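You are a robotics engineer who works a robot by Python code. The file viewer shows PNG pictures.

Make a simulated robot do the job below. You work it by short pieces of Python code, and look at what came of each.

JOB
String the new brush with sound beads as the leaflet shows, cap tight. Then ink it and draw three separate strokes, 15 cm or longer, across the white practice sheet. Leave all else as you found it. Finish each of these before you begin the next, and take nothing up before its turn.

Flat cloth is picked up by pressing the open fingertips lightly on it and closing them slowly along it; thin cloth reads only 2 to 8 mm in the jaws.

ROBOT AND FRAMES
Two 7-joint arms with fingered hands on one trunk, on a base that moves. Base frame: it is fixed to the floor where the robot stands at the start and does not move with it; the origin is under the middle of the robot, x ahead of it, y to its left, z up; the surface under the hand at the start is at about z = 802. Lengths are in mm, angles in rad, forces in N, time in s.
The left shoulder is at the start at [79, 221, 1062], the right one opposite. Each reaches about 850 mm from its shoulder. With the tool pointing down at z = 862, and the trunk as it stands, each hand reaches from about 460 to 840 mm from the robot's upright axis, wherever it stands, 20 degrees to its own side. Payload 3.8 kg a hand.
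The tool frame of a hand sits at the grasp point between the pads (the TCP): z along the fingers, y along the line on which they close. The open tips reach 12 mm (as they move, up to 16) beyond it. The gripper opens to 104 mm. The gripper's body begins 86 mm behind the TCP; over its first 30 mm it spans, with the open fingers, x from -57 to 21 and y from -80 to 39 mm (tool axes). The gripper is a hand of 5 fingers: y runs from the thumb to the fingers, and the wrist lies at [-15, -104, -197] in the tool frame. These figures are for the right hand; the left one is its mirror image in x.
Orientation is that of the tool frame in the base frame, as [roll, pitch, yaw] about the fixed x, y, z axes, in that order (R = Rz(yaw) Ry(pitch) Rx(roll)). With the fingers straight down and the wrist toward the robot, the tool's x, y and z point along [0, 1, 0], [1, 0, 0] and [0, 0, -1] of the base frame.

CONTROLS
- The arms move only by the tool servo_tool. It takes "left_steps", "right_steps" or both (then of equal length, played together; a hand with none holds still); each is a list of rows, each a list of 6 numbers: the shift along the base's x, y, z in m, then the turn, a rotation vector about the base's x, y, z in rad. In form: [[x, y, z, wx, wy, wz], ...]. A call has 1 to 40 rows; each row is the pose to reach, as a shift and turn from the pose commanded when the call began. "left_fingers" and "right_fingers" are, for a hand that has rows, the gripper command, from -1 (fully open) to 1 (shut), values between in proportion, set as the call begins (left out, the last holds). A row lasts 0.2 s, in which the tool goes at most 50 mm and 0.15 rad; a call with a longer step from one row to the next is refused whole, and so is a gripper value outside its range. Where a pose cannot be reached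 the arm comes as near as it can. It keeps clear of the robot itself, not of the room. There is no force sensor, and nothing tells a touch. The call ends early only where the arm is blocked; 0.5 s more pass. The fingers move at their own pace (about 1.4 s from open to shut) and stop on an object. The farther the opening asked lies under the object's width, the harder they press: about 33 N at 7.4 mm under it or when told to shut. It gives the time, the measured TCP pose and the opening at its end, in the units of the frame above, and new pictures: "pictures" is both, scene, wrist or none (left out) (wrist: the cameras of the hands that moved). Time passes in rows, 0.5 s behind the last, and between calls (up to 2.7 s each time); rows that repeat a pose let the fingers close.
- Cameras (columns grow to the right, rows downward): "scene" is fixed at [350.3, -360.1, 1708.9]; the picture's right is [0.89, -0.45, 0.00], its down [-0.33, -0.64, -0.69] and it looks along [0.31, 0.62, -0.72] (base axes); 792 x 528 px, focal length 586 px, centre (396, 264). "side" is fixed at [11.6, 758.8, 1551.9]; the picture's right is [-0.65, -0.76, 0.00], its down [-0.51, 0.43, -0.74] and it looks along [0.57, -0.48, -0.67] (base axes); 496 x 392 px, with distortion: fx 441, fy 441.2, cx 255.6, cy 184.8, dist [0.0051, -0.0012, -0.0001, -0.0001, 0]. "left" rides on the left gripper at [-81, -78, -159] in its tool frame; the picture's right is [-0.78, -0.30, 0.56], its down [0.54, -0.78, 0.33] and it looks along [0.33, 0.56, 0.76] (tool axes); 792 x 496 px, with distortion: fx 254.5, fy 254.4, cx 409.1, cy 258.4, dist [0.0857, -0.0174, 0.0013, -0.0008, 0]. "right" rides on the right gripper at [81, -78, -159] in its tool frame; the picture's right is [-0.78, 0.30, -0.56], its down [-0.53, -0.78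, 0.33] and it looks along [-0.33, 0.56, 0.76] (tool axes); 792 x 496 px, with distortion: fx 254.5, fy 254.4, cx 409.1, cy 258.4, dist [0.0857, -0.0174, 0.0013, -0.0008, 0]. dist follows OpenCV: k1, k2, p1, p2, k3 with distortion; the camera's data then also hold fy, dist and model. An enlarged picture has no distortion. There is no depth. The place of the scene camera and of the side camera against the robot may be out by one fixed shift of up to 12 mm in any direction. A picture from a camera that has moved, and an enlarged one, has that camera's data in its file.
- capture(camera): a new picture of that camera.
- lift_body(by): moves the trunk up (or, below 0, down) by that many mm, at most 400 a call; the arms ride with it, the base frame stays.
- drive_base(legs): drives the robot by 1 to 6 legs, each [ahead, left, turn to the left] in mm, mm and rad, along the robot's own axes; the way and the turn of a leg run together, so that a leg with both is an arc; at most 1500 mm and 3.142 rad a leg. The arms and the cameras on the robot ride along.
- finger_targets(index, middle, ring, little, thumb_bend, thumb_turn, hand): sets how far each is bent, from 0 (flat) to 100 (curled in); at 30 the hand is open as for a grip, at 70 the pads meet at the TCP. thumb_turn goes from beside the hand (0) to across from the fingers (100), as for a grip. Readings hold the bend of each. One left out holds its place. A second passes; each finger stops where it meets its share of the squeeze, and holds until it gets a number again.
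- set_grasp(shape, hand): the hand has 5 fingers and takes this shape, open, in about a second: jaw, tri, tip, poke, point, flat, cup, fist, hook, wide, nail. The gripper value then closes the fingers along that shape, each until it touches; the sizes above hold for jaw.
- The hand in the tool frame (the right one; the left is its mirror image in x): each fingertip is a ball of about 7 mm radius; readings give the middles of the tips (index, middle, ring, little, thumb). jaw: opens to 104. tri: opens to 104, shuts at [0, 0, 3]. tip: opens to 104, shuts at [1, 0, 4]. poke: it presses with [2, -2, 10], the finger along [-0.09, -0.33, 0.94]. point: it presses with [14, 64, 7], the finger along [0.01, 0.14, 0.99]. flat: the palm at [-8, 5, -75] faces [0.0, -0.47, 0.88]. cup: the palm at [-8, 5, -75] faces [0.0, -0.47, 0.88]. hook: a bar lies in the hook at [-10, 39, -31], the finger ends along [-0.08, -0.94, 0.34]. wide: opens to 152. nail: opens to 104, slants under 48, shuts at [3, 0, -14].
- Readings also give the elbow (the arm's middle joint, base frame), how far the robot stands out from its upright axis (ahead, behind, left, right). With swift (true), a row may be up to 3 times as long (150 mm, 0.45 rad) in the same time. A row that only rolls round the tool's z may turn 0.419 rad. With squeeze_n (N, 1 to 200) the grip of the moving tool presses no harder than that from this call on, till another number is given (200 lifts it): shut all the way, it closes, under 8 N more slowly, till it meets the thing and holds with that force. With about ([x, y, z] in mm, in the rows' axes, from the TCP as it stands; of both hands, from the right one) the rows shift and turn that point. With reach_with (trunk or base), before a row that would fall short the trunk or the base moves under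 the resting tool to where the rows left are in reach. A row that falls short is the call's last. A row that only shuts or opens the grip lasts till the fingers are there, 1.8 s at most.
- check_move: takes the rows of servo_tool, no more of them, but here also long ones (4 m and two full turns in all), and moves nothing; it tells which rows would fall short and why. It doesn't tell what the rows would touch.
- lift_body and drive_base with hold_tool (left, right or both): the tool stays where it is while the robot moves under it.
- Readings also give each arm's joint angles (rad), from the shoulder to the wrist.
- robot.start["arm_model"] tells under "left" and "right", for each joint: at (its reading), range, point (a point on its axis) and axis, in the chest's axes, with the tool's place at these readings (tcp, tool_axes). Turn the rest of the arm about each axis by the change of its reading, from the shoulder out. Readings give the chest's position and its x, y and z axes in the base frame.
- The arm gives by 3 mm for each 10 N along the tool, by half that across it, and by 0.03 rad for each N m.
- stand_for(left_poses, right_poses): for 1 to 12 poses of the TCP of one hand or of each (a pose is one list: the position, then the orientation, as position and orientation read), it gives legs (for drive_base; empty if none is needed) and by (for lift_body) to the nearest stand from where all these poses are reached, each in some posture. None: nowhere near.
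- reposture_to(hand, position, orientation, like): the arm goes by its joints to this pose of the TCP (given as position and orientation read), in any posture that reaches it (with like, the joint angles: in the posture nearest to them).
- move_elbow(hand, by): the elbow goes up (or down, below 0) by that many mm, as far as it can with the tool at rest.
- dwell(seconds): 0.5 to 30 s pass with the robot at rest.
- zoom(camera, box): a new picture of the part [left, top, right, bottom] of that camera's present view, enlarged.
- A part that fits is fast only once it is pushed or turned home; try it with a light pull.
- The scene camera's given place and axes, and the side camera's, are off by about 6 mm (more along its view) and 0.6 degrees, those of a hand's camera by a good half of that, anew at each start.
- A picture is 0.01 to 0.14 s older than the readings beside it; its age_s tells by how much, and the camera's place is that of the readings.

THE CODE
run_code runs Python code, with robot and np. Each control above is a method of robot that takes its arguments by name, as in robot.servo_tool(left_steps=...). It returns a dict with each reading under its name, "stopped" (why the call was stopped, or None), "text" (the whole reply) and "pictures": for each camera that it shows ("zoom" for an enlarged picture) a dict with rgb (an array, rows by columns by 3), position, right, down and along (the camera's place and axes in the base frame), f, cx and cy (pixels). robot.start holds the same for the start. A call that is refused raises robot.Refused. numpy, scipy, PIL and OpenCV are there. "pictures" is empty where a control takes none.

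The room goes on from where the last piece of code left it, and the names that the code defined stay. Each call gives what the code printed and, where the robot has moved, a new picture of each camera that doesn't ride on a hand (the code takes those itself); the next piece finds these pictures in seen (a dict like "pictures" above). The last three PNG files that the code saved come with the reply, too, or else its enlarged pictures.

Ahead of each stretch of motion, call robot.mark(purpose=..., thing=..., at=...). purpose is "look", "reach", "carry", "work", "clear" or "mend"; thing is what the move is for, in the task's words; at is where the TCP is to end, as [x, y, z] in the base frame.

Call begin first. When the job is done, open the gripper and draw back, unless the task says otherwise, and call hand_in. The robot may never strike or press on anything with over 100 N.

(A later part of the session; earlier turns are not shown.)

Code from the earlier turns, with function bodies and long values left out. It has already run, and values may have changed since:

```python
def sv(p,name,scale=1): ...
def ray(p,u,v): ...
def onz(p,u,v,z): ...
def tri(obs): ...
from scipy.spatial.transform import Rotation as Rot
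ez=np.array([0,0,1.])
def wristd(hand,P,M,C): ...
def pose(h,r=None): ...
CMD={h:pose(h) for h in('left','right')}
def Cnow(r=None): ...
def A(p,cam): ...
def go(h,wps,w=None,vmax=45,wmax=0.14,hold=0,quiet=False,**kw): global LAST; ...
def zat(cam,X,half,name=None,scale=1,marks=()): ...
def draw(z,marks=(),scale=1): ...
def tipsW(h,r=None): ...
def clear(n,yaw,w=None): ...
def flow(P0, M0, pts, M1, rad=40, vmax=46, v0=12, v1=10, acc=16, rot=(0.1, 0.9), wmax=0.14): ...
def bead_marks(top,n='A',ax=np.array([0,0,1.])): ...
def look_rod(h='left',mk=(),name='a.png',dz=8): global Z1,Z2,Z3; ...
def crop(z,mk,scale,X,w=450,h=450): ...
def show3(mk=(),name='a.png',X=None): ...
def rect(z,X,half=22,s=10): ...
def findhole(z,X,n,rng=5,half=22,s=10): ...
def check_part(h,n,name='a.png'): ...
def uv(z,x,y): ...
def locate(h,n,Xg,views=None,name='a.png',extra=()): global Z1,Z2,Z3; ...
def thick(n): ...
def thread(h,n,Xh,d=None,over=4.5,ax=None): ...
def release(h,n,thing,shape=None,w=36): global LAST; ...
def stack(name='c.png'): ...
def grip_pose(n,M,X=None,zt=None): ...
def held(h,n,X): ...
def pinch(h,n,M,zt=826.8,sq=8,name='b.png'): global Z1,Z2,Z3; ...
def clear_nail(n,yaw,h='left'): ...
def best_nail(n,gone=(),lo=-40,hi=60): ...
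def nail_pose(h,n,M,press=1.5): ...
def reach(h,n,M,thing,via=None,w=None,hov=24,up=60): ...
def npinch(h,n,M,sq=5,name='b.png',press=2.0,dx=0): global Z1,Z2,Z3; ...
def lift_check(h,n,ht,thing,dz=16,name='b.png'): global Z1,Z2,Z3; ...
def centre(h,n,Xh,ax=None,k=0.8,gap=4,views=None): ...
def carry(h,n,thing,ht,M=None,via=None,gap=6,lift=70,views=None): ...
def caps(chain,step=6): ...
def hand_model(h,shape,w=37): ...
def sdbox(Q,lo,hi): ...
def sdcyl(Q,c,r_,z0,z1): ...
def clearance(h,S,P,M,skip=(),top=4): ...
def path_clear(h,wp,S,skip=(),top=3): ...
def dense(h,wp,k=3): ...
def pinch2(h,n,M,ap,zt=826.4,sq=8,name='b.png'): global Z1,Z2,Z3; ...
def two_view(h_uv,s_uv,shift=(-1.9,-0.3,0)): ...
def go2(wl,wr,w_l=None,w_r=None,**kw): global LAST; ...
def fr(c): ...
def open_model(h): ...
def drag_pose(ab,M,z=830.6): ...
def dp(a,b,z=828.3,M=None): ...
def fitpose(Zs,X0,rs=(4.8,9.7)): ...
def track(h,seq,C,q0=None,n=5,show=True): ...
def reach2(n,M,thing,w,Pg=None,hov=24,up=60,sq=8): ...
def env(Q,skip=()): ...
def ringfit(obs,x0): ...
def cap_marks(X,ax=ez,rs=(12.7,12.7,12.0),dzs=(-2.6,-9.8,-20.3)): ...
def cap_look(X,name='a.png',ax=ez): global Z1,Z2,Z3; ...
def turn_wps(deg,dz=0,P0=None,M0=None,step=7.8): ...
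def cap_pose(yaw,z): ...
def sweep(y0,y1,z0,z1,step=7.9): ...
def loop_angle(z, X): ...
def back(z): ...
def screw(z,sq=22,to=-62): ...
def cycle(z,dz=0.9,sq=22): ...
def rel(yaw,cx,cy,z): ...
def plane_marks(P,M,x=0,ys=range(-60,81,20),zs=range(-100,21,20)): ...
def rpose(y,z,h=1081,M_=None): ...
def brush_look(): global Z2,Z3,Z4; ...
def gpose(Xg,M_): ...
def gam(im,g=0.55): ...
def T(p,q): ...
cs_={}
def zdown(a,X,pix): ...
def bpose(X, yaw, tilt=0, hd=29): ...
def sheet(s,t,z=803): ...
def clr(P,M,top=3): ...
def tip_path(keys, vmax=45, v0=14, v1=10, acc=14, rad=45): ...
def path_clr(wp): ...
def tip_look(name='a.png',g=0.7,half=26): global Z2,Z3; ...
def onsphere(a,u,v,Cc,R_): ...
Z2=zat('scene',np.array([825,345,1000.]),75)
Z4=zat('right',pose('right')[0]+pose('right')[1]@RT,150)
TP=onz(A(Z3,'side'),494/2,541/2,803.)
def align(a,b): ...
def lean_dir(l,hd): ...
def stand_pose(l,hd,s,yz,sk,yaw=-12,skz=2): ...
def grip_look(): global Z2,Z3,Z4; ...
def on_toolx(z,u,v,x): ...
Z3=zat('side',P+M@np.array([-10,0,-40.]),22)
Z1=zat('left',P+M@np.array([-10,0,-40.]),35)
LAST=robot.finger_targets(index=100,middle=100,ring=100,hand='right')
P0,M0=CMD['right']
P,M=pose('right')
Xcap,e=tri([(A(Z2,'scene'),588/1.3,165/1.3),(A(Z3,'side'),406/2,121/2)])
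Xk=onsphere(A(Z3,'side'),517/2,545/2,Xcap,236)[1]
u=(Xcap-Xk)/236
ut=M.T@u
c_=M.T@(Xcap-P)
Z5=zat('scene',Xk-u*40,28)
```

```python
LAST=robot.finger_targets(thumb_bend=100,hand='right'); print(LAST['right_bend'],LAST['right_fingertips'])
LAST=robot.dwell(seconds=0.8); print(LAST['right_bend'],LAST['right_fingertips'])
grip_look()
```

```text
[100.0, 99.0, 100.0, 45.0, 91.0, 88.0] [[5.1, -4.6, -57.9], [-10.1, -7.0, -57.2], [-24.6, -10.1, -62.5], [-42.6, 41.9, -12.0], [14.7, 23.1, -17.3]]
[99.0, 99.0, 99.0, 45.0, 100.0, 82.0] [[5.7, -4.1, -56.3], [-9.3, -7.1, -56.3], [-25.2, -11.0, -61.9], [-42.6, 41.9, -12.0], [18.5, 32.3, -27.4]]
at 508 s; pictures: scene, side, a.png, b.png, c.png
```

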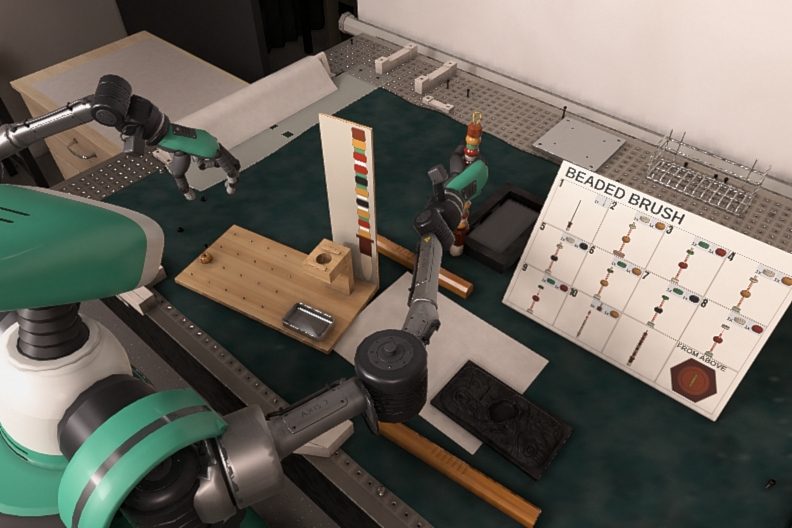

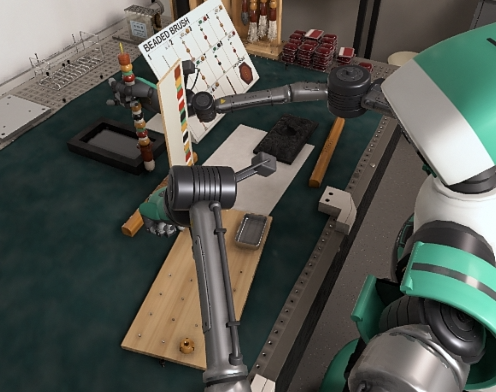

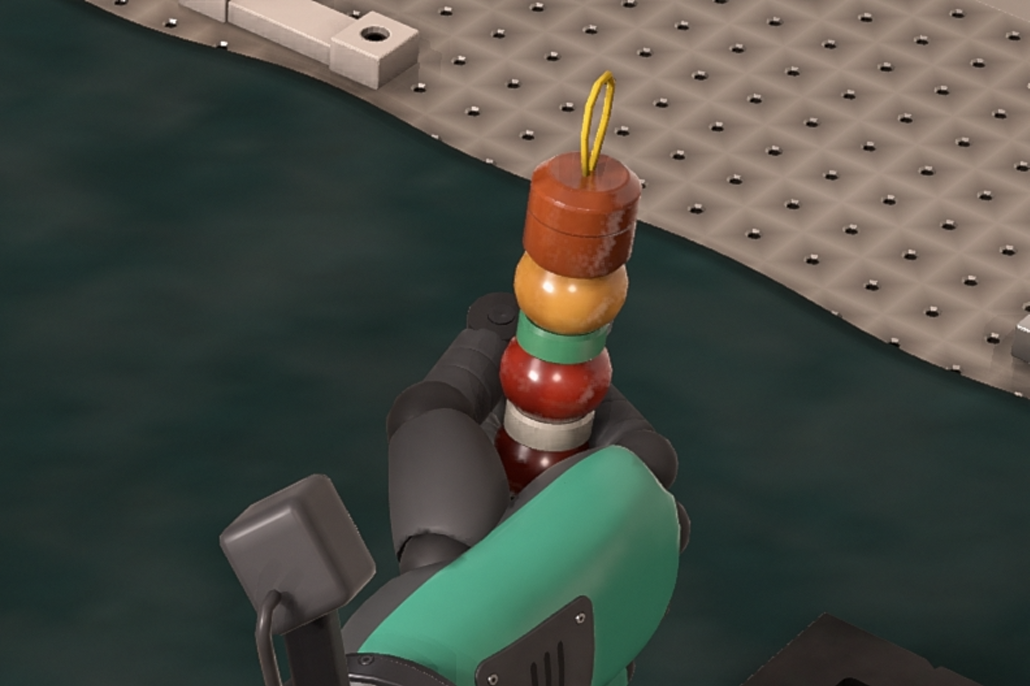

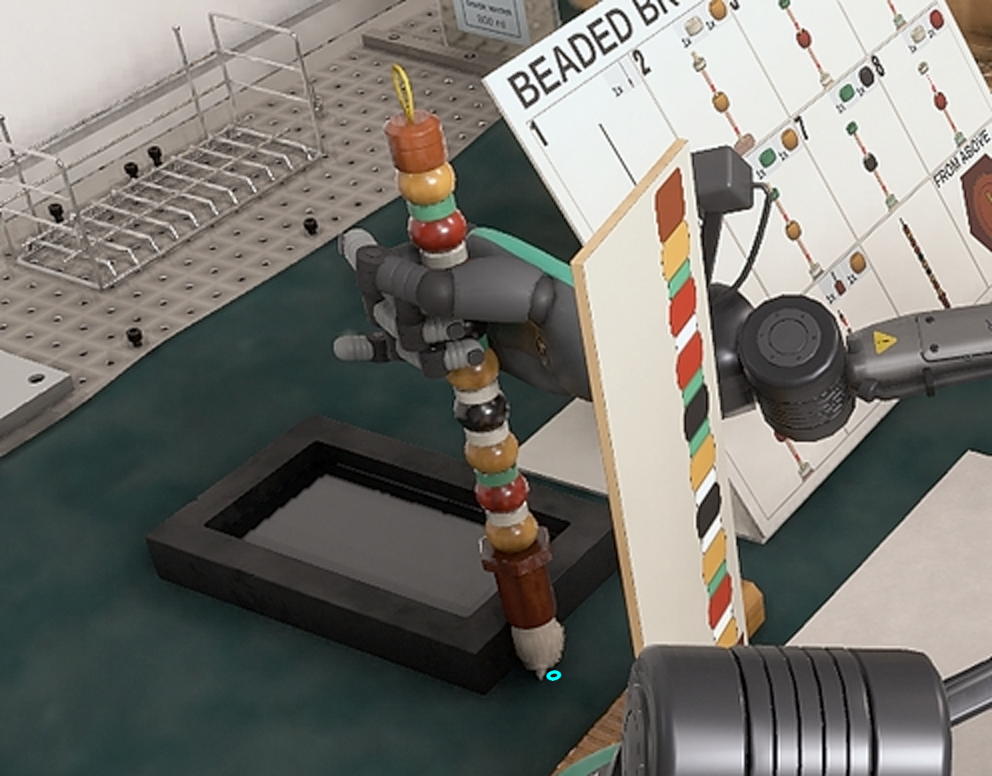

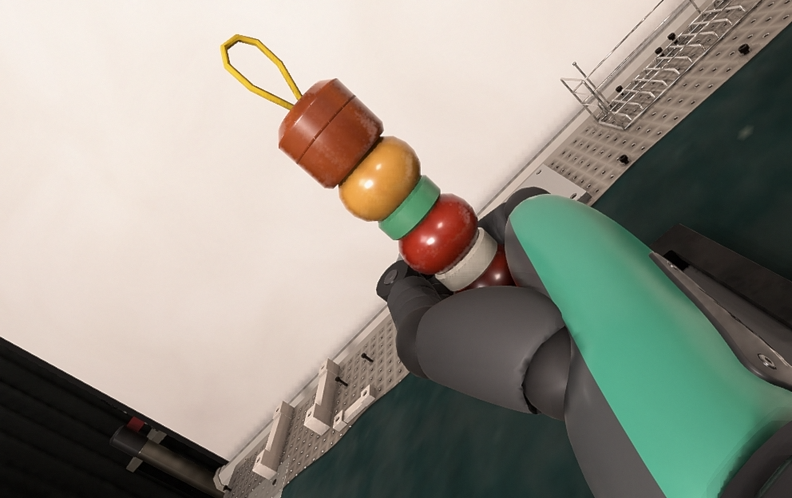

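```python
P,M=pose('right')
Xcap,e=tri([(A(Z2,'scene'),589/1.3,173/1.3),(A(Z3,'side'),409/2,122/2)]); foot=np.array([860.,392.,803.])
u=(Xcap-foot)/np.linalg.norm(Xcap-foot); print(Xcap,e,'in tool',M.T@(Xcap-P),M.T@u)
P0,M0=CMD['right']; Rc=align(u,ez); wp=[]
for f,dz in ((0.15,4),(0.4,12),(0.7,23),(0.9,35),(1,47),(1,58),(1,64)):
    Rf=Rot.from_rotvec(Rot.from_matrix(Rc).as_rotvec()*f).as_matrix(); wp.append((foot+Rf@(P0-foot)+[-4*f,-2*f,dz],Rf@M0,50))
Zold=Z4
go('right',wp,hold=4); print(LAST['right_bend'],LAST['right_fingertips'],LAST['right_elbow'])
P,M=pose('right'); G_=P+M@np.array([10,0,-55.])
Z2=zat('scene',G_+[0,0,25],45); Z3=zat('side',np.r_[TP[:2],1020],92); Z4=zat('right',G_+[0,0,30],150)
sv(draw(Z2,[],1.3),'a.png'); sv(gam(draw(Z3,[('ring',TP,3)],2),0.8),'b.png'); sv(np.hstack([Zold['rgb'][:400,150:600],Z4['rgb'][:400,150:600]]),'c.png')
```

```text
[ 881.35  396.66 1121.94] [0.26, 0.26] in tool [ 85.09  16.66 -64.34] [0.99 0.14 0.03]
right t 514.0 B [ 111.05  285.44 1102.7 ] W [ 864.2  456.3 1102.7] open 33.4 tips [6.2, -4.9, -55.7] [19.6, 31.3, -26.9] q [1.96, 0.449, -1.815, 1.14, -0.382, -0.398, -2.66] stop None
[100.0, 99.0, 100.0, 45.0, 99.0, 83.0] [[6.2, -4.9, -55.7], [-9.2, -6.9, -57.0], [-25.0, -10.4, -62.8], [-42.6, 41.9, -12.0], [19.6, 31.3, -26.9]] [535.6, 13.6, 1096.2]
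at 517 s; pictures: scene, side, a.png, b.png, c.png
```

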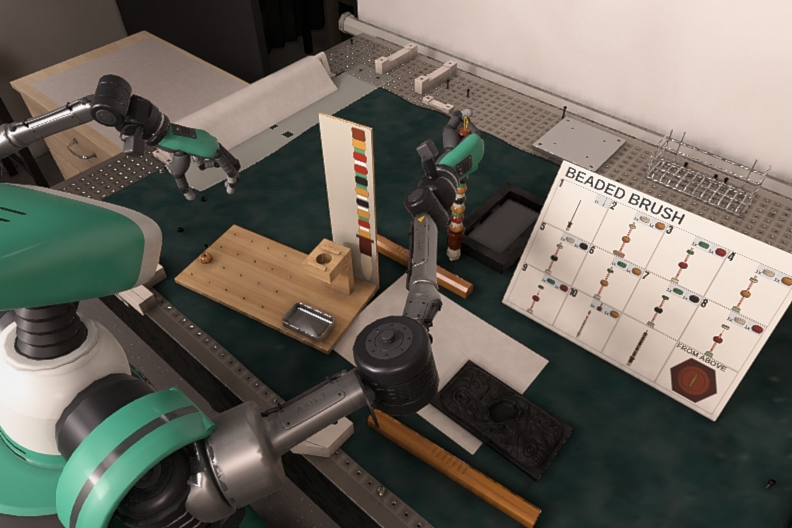

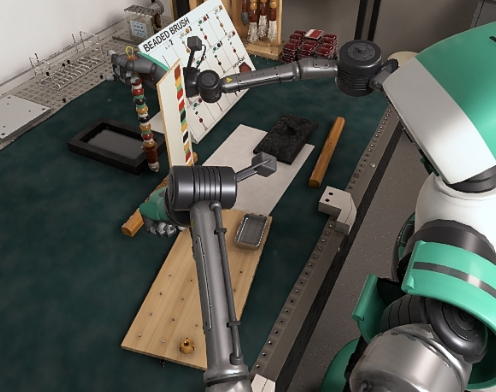

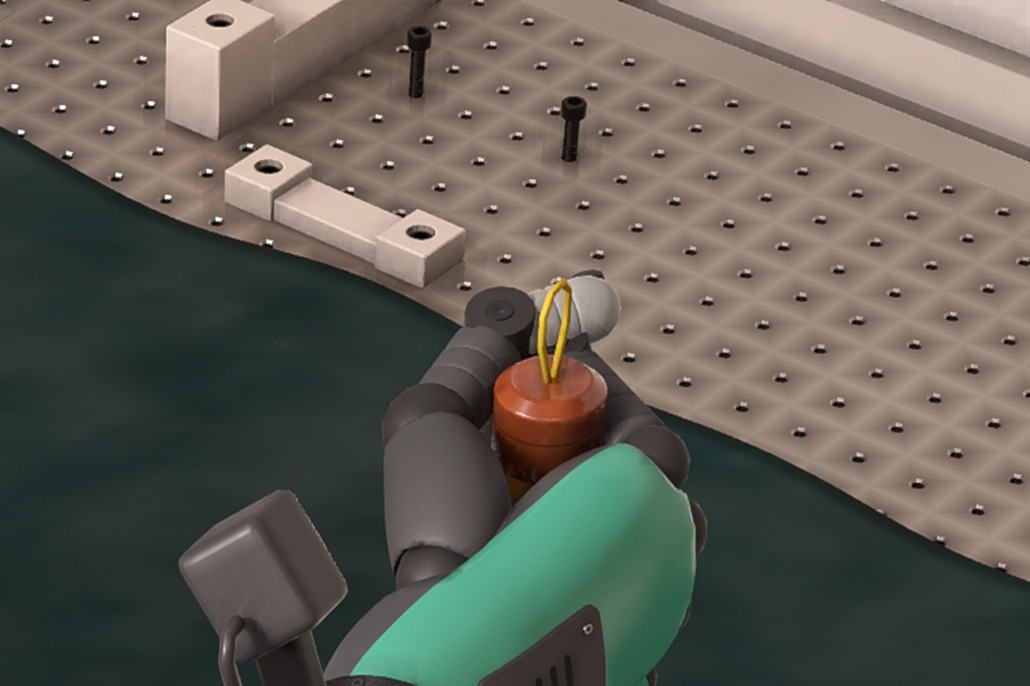

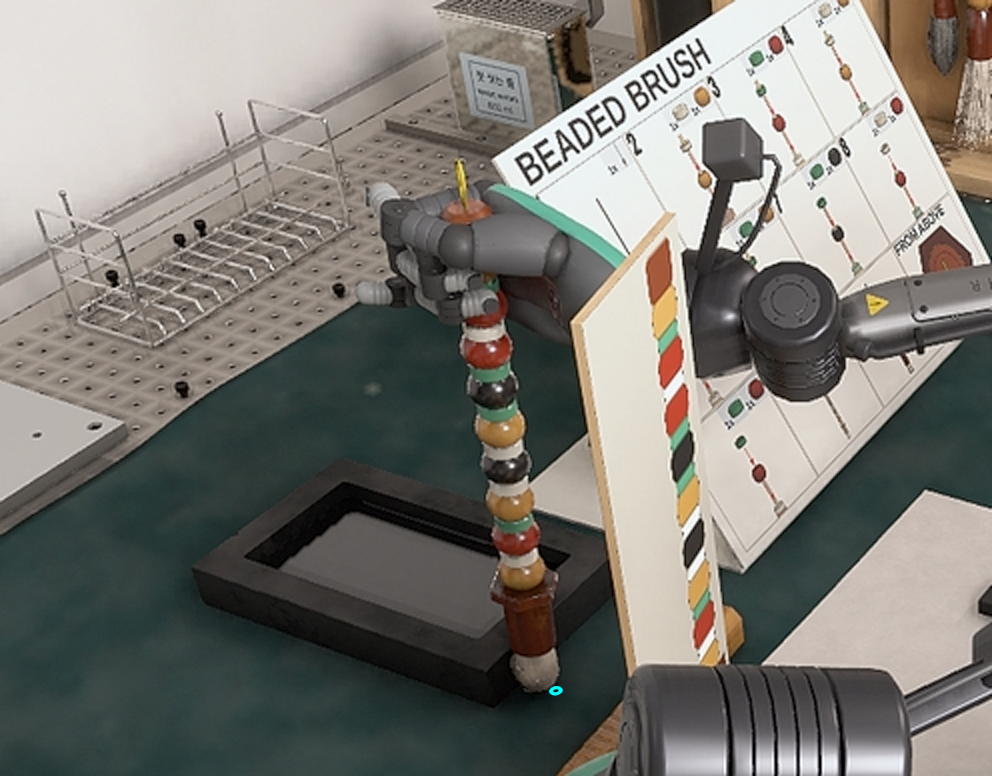

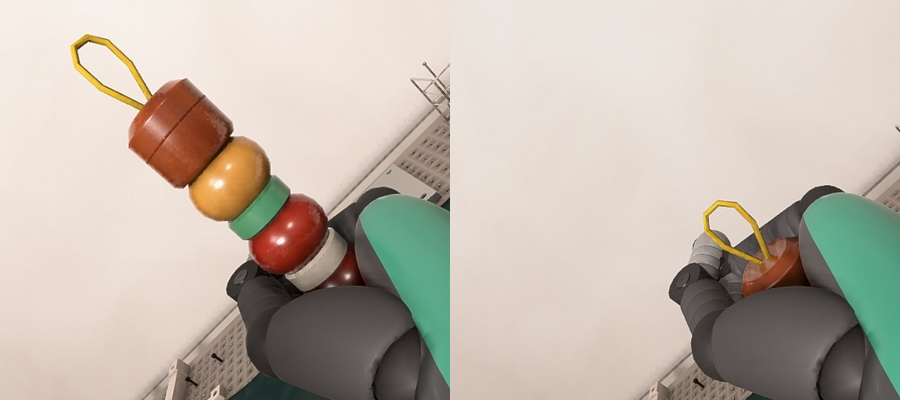

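```python
P0,M0=CMD['right']
robot.mark(purpose='mend',thing='brush',at=[float(x) for x in P0-[0,0,70]])
go('right',[(P0-[0,0,8],M0,8),(P0-[0,0,62],M0,14),(P0-[0,0,70],M0,8)]); print(LAST['right_bend'],pose('right')[0]-CMD['right'][0])
LAST=robot.finger_targets(thumb_turn=35,hand='right'); print(LAST['right_bend'],LAST['right_fingertips'])
LAST=robot.dwell(seconds=0.7); print(LAST['right_bend'],LAST['right_fingertips'])
grip_look()
```

```text
right t 519.9 B [ 109.71  283.32 1035.5 ] W [ 861.7  456.2 1035.5] open 34.8 tips [6.2, -4.9, -55.7] [22.0, 29.3, -25.8] q [1.812, 0.447, -1.765, 1.126, -0.581, -0.433, -2.571] stop None
[100.0, 99.0, 98.0, 45.0, 98.0, 78.0] [-3.37  2.14  3.14]
[98.0, 99.0, 99.0, 44.0, 100.0, 18.0] [[5.0, -6.4, -55.2], [-10.3, -7.4, -54.9], [-24.9, -11.1, -61.5], [-43.0, 41.6, -12.1], [36.9, 35.6, -39.1]]
[97.0, 99.0, 99.0, 44.0, 99.0, 19.0] [[5.5, -5.1, -53.0], [-9.7, -7.9, -55.2], [-24.8, -9.5, -61.3], [-43.0, 41.6, -12.1], [37.1, 37.1, -45.7]]
at 526 s; pictures: scene, side, a.png, b.png, c.png
```

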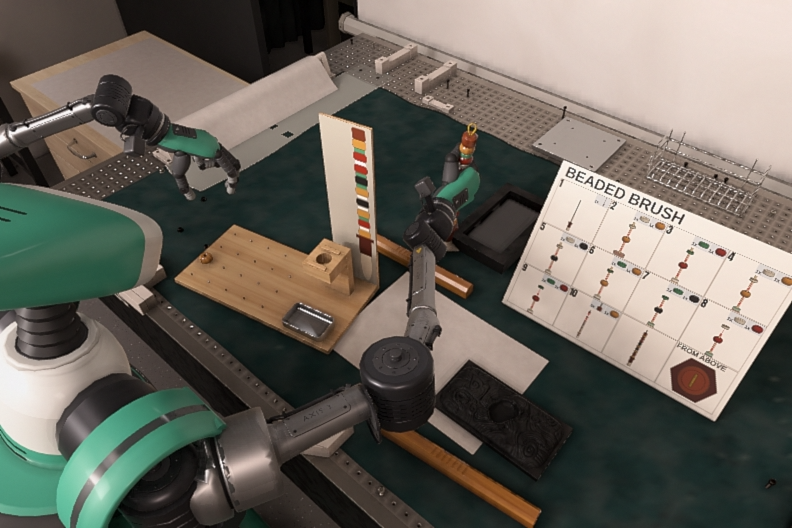

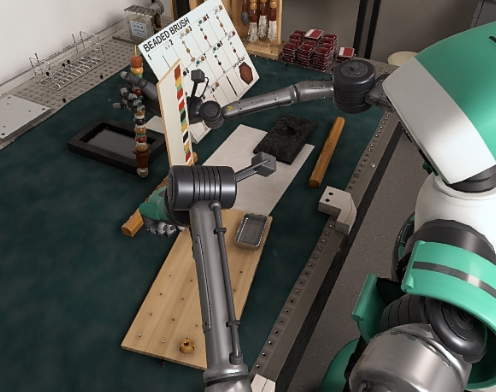

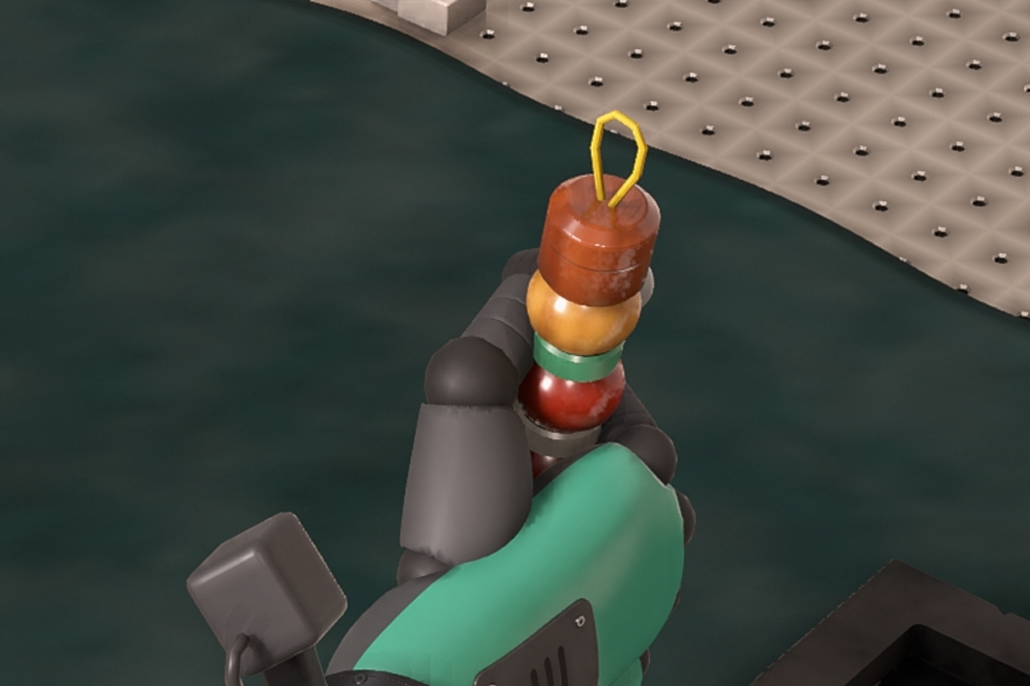

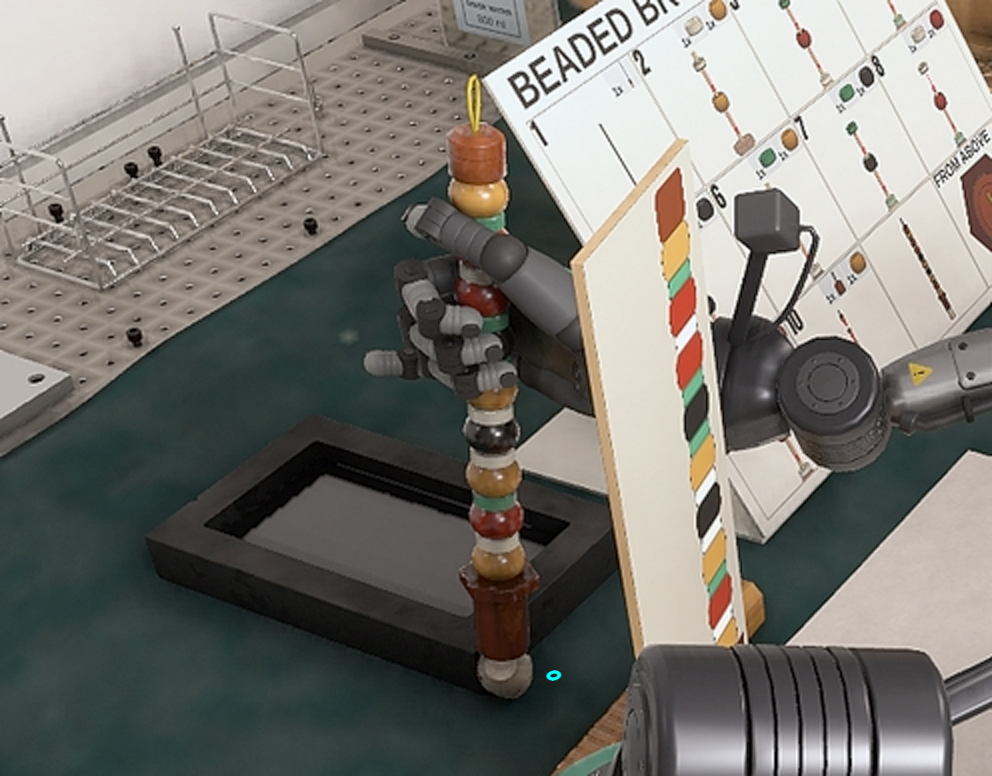

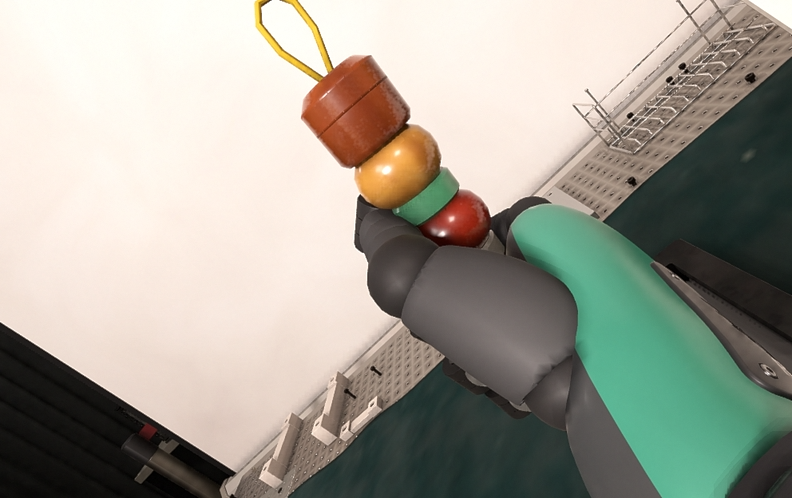

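```python
sv(gam(draw(Z2,[],1.3),0.8),'a.png'); sv(gam(draw(Z3,[],2),0.8),'b.png'); sv(Z4['rgb'],'c.png')
```

```text
at 526 s; pictures: a.png, b.png, c.png
```

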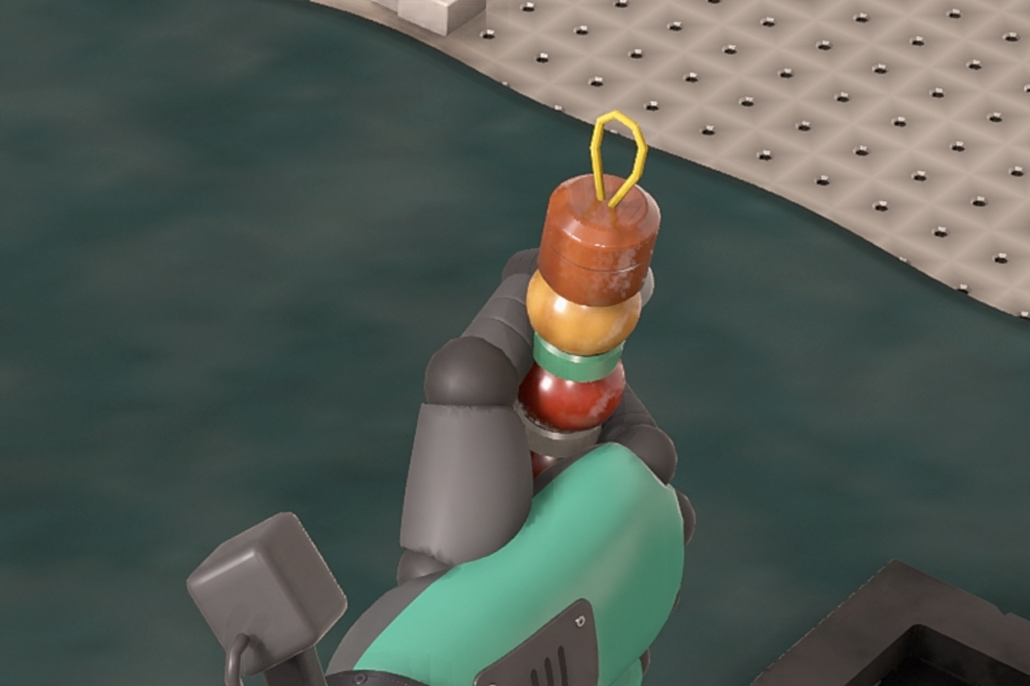

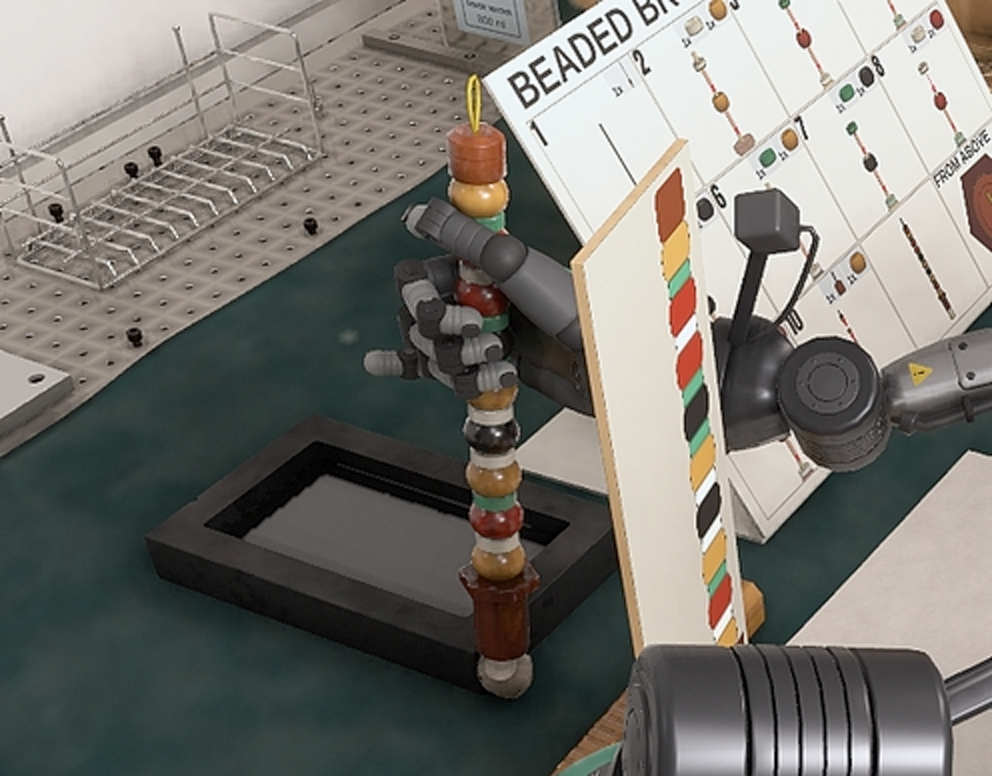

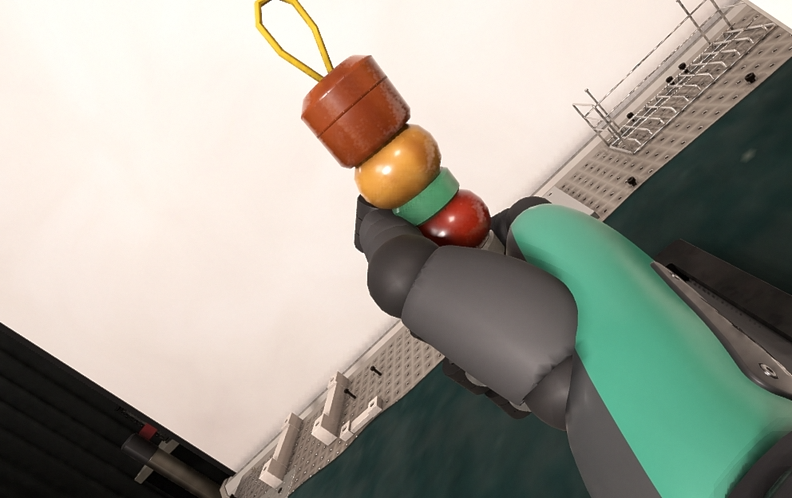

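```python
a2,a3,a4=A(Z2,'scene'),A(Z3,'side'),A(Z4,'right')
CT,e=tri([(a2,607/1.3,204/1.3),(a3,476/2,134/2),(a4,327,74)]); print(CT,e)
CT2,e=tri([(a2,607/1.3,204/1.3),(a3,476/2,134/2)]); print(CT2,e)
P,M=pose('right')
for Cc in onsphere(a3,498/2,577/2,CT2,236): 
    u=(CT2-Cc)/236; print(Cc,u,np.degrees(np.arccos(u[2])),'tool',M.T@u, M.T@(CT2-P), 'foot',CT2-u*(CT2[2]-803)/u[2], (CT2[2]-803)/u[2])
print(onz(a3,507/2,692/2,808))
print(cs_)
sc=robot.capture(camera='scene')['pictures']['scene']; sv(gam(sc['rgb'],0.8),'a.png',1.5)
sd=robot.capture(camera='side')['pictures']['side']; sv(gam(sd['rgb'],0.8),'b.png',2)
lf=robot.capture(camera='left')['pictures']['left']; sv(gam(lf['rgb'],0.8),'c.png',1.3)
print(robot.capture(camera='side')['text'][-200:])
```

```text
[ 855.71  376.66 1118.79] [0.17, 0.2, 0.04]
[ 855.68  376.65 1118.83] [0.19, 0.19]
[ 669.33  489.74 1028.4 ] [ 0.79 -0.48  0.38] 67.46955777211507 tool [ 0.25  0.92 -0.3 ] [ 84.48  22.07 -76.75] foot [204.81 771.63 803.  ] 824.2537309712773
[847.54 414.96 886.11] [ 0.03 -0.16  0.99] 9.554727087800398 tool [ 0.97  0.21 -0.14] [ 84.48  22.07 -76.75] foot [844.63 428.65 803.  ] 320.275831631049
[851.45 422.23 808.  ]
{'oFL': array([1078.28,  523.78,  833.41]), 'oNL': array([861.06, 430.69, 834.46]), 'oNL bottom': array([861.49, 431.35, 804.31]), 'iFL': array([1066.13,  493.61,  834.8 ]), 'iNL': array([891.3 , 419.05, 834.28]), 'iNR': array([929.07, 329.03, 835.02])}
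taken
at 533 s; pictures: a.png, b.png, c.png
```

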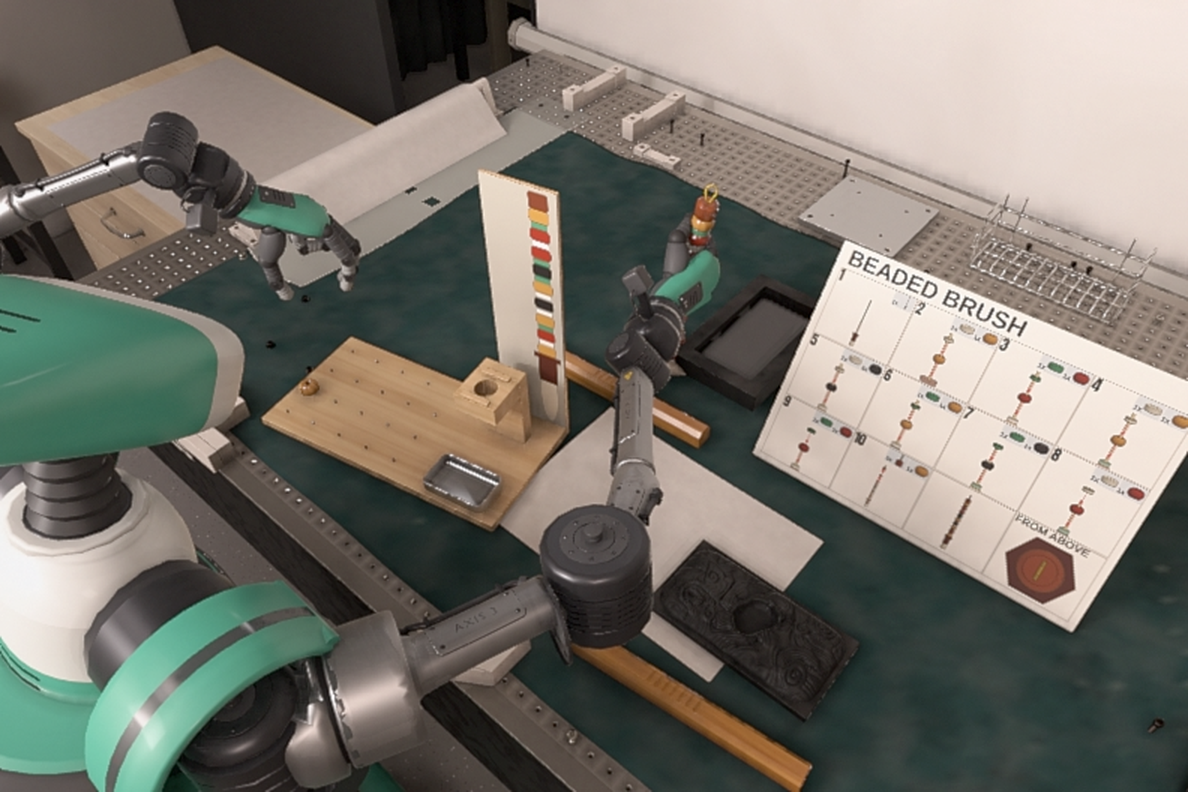

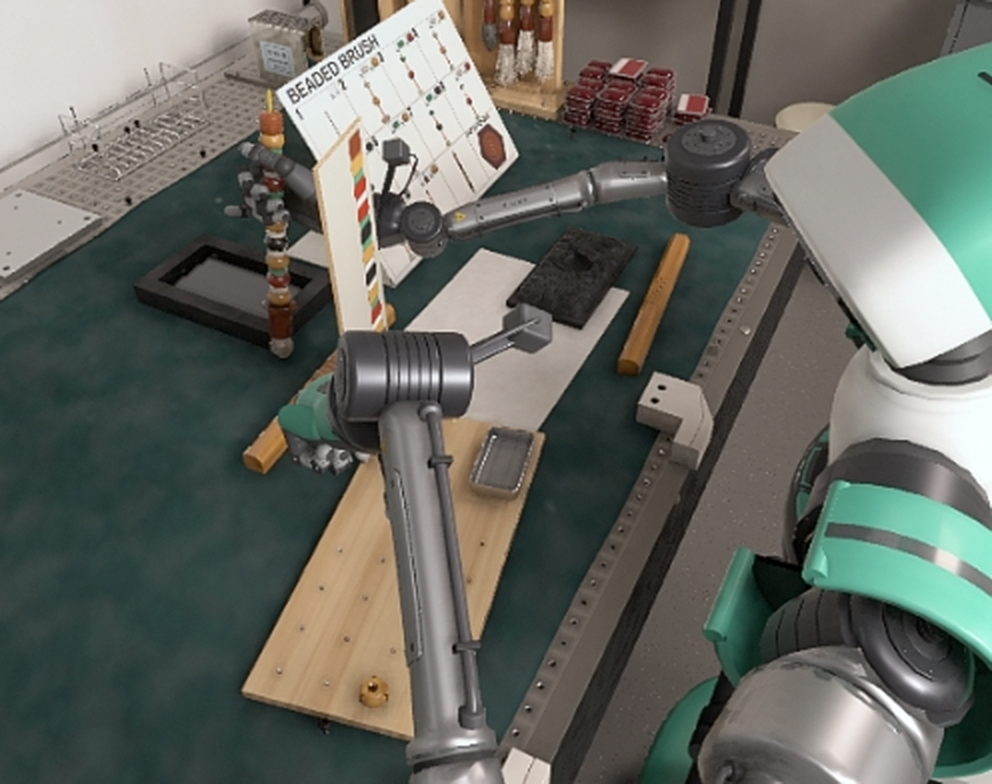

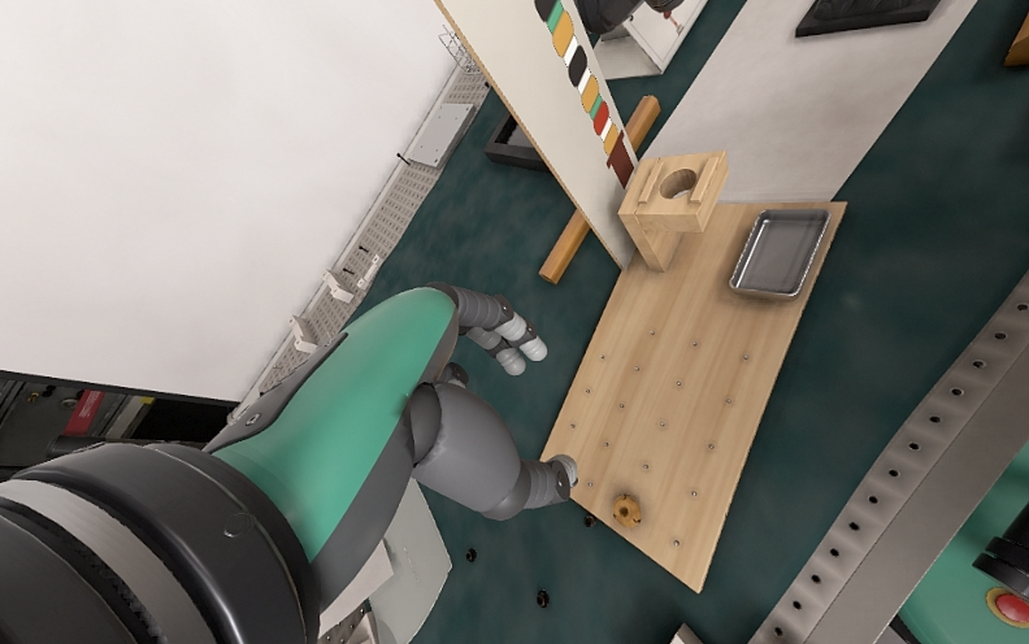

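```python
from scipy.optimize import least_squares
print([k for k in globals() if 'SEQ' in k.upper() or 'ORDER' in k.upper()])
obs=[(a2,583/1.3,311/1.3),(a2,571/1.3,390/1.3),(a4,398,166),(a4,456,222),(a3,479/2,190/2),(a3,481/2,292/2),(a3,493/2,433/2),(a3,495/2,478/2),(a3,497/2,519/2),(a3,499/2,560/2),(a3,499/2,577/2)]
for o in obs[:1]:
    print(tri([obs[0],obs[2],obs[4]]), tri([obs[1],obs[3]]))
def res(x):
    T=x[:3]; u=np.array([x[3],x[4],1]); u/=np.linalg.norm(u); r=[]
    for a,uu,vv in [(a2,607/1.3,204/1.3),(a3,476/2,134/2),(a4,327,74)]:
        o,d=ray(a,uu,vv); r+=list(np.cross(T-o,d))
    for a,uu,vv in obs:
        o,d=ray(a,uu,vv); n=np.cross(d,u); n/=np.linalg.norm(n); r.append((T-o)@n)
    return r
f=least_squares(res,np.r_[CT,0,-0.15]); T=f.x[:3]; u=np.array([f.x[3],f.x[4],1]); u/=np.linalg.norm(u); print(T,u,M.T@u,np.round(f.fun,1))
for a,uu,vv in obs:
    o,d=ray(a,uu,vv); s=np.linalg.lstsq(np.c_[-u,-d],o-T,rcond=None)[0]; print(round(s[0],1), (M.T@(T-u*s[0]-P)).round(1))
tp=tipsW('right')
sv(gam(draw(Z3,[('ball',q,7) for q in tp]+[('pts',[T-u*k for k in range(0,330,10)])],2),0.8),'b.png')
sv(gam(draw(Z2,[('ball',q,7) for q in tp]+[('pts',[T-u*k for k in range(0,330,10)])],1.3),0.8),'a.png')
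Z5=zat('side',P+M@np.array([0,0,-55.]),34); sv(gam(draw(Z5,[],2),0.6),'c.png')
```

```text
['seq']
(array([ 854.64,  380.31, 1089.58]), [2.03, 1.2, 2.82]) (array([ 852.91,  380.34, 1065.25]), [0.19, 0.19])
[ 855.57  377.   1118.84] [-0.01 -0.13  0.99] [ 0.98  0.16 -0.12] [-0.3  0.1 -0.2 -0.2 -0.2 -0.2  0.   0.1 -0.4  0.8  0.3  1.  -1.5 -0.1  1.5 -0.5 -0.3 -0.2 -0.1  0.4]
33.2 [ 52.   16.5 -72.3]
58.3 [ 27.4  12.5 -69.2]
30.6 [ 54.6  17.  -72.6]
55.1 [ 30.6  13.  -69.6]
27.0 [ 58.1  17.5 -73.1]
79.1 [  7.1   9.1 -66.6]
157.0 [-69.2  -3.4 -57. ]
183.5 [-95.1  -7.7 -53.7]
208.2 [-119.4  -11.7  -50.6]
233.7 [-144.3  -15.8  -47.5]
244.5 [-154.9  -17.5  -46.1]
at 537 s; pictures: b.png, a.png, c.png
```

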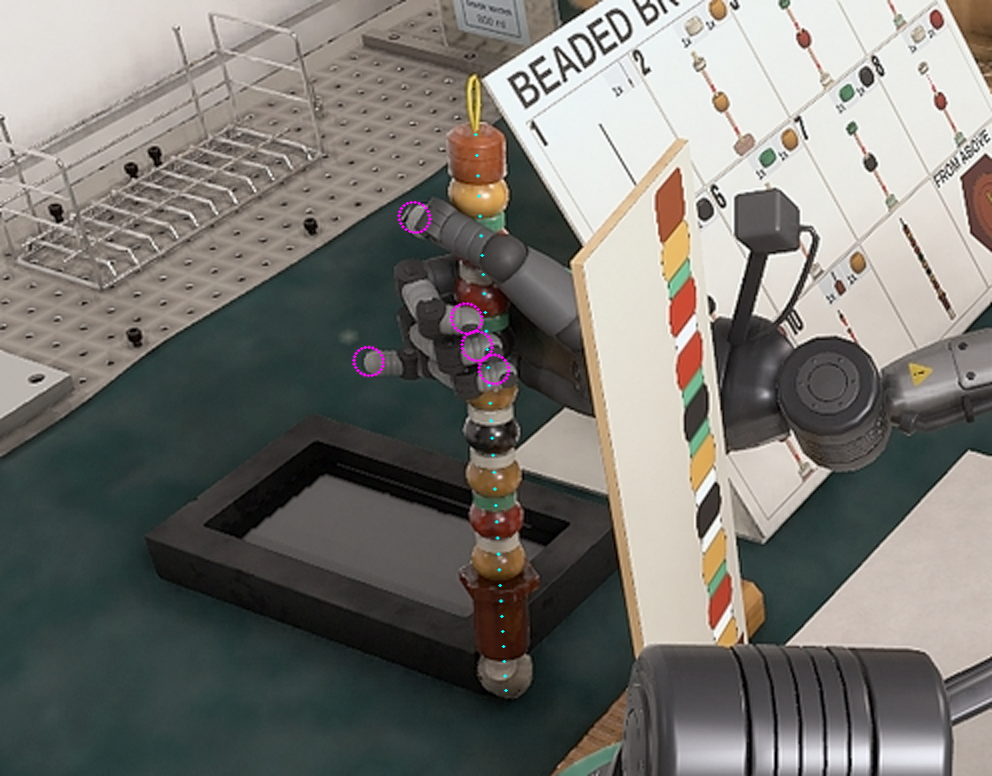

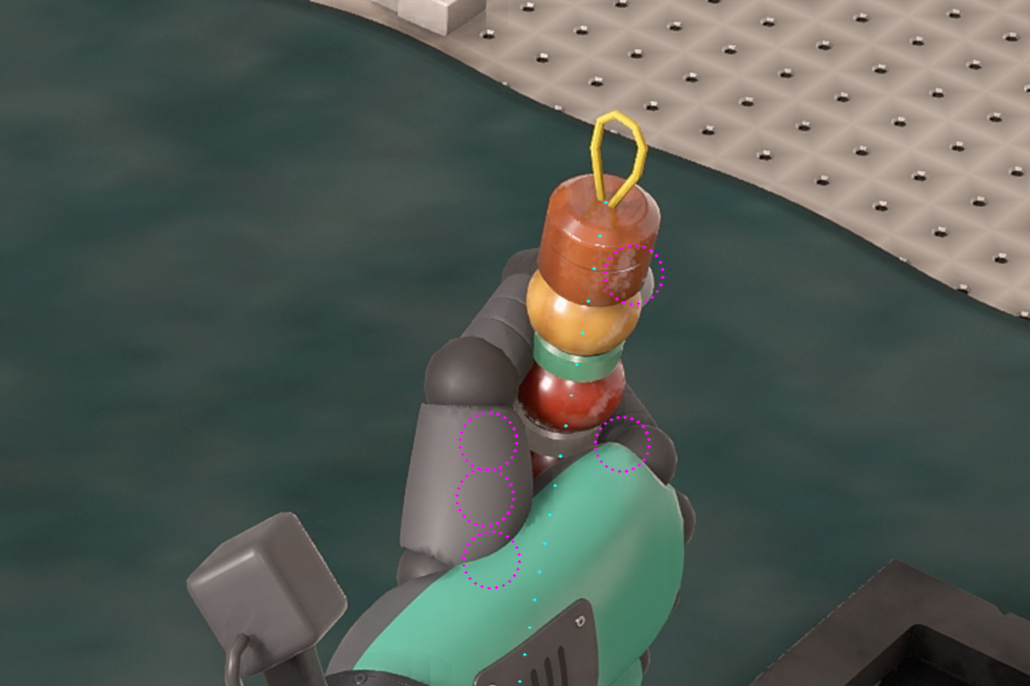

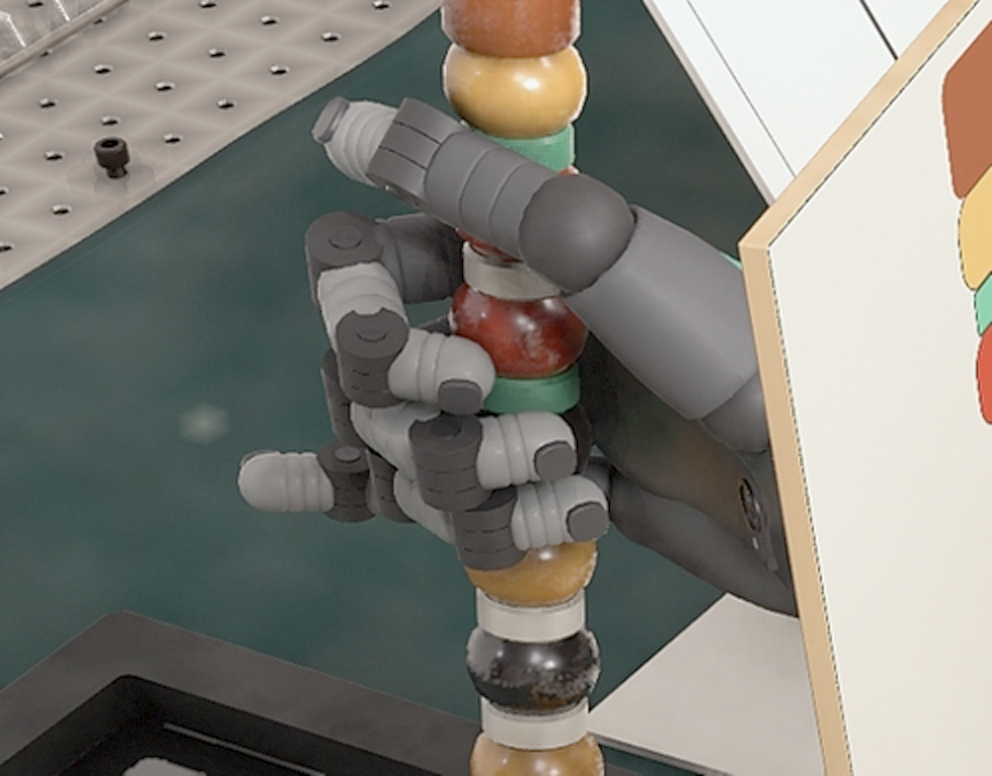

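```python
P,M=pose('right'); CMD['right']=(np.array(CMD['right'][0]),CMD['right'][1])
UT=M.T@u; TT=M.T@(T-u*356-P); print(UT,TT, wristd('right',P,M,Cnow()))
Pc,Mc=CMD['right']; Pn=Pc+[-6,-4,50]
robot.mark(purpose='mend',thing='brush',at=[float(x) for x in Pn])
go('right',[(Pc+[-1,-1,8],Mc),(Pn,Mc,15)],hold=1)
grip_look(); print(LAST['right_bend'],LAST['right_elbow'])
```

```text
[ 0.98  0.16 -0.12] [-264.04  -35.52  -32.3 ] 557.5490499700953
right t 538.7 B [ 110.24  277.74 1081.  ] W [ 857.4  452.6 1081. ] open 34.1 tips [5.7, -1.4, -46.3] [36.4, 37.3, -42.4] q [1.913, 0.476, -1.794, 1.187, -0.44, -0.429, -2.648] stop None
[91.0, 99.0, 99.0, 45.0, 100.0, 21.0] [539.1, 6.5, 1087.5]
at 542 s; pictures: scene, side, a.png, b.png, c.png
```

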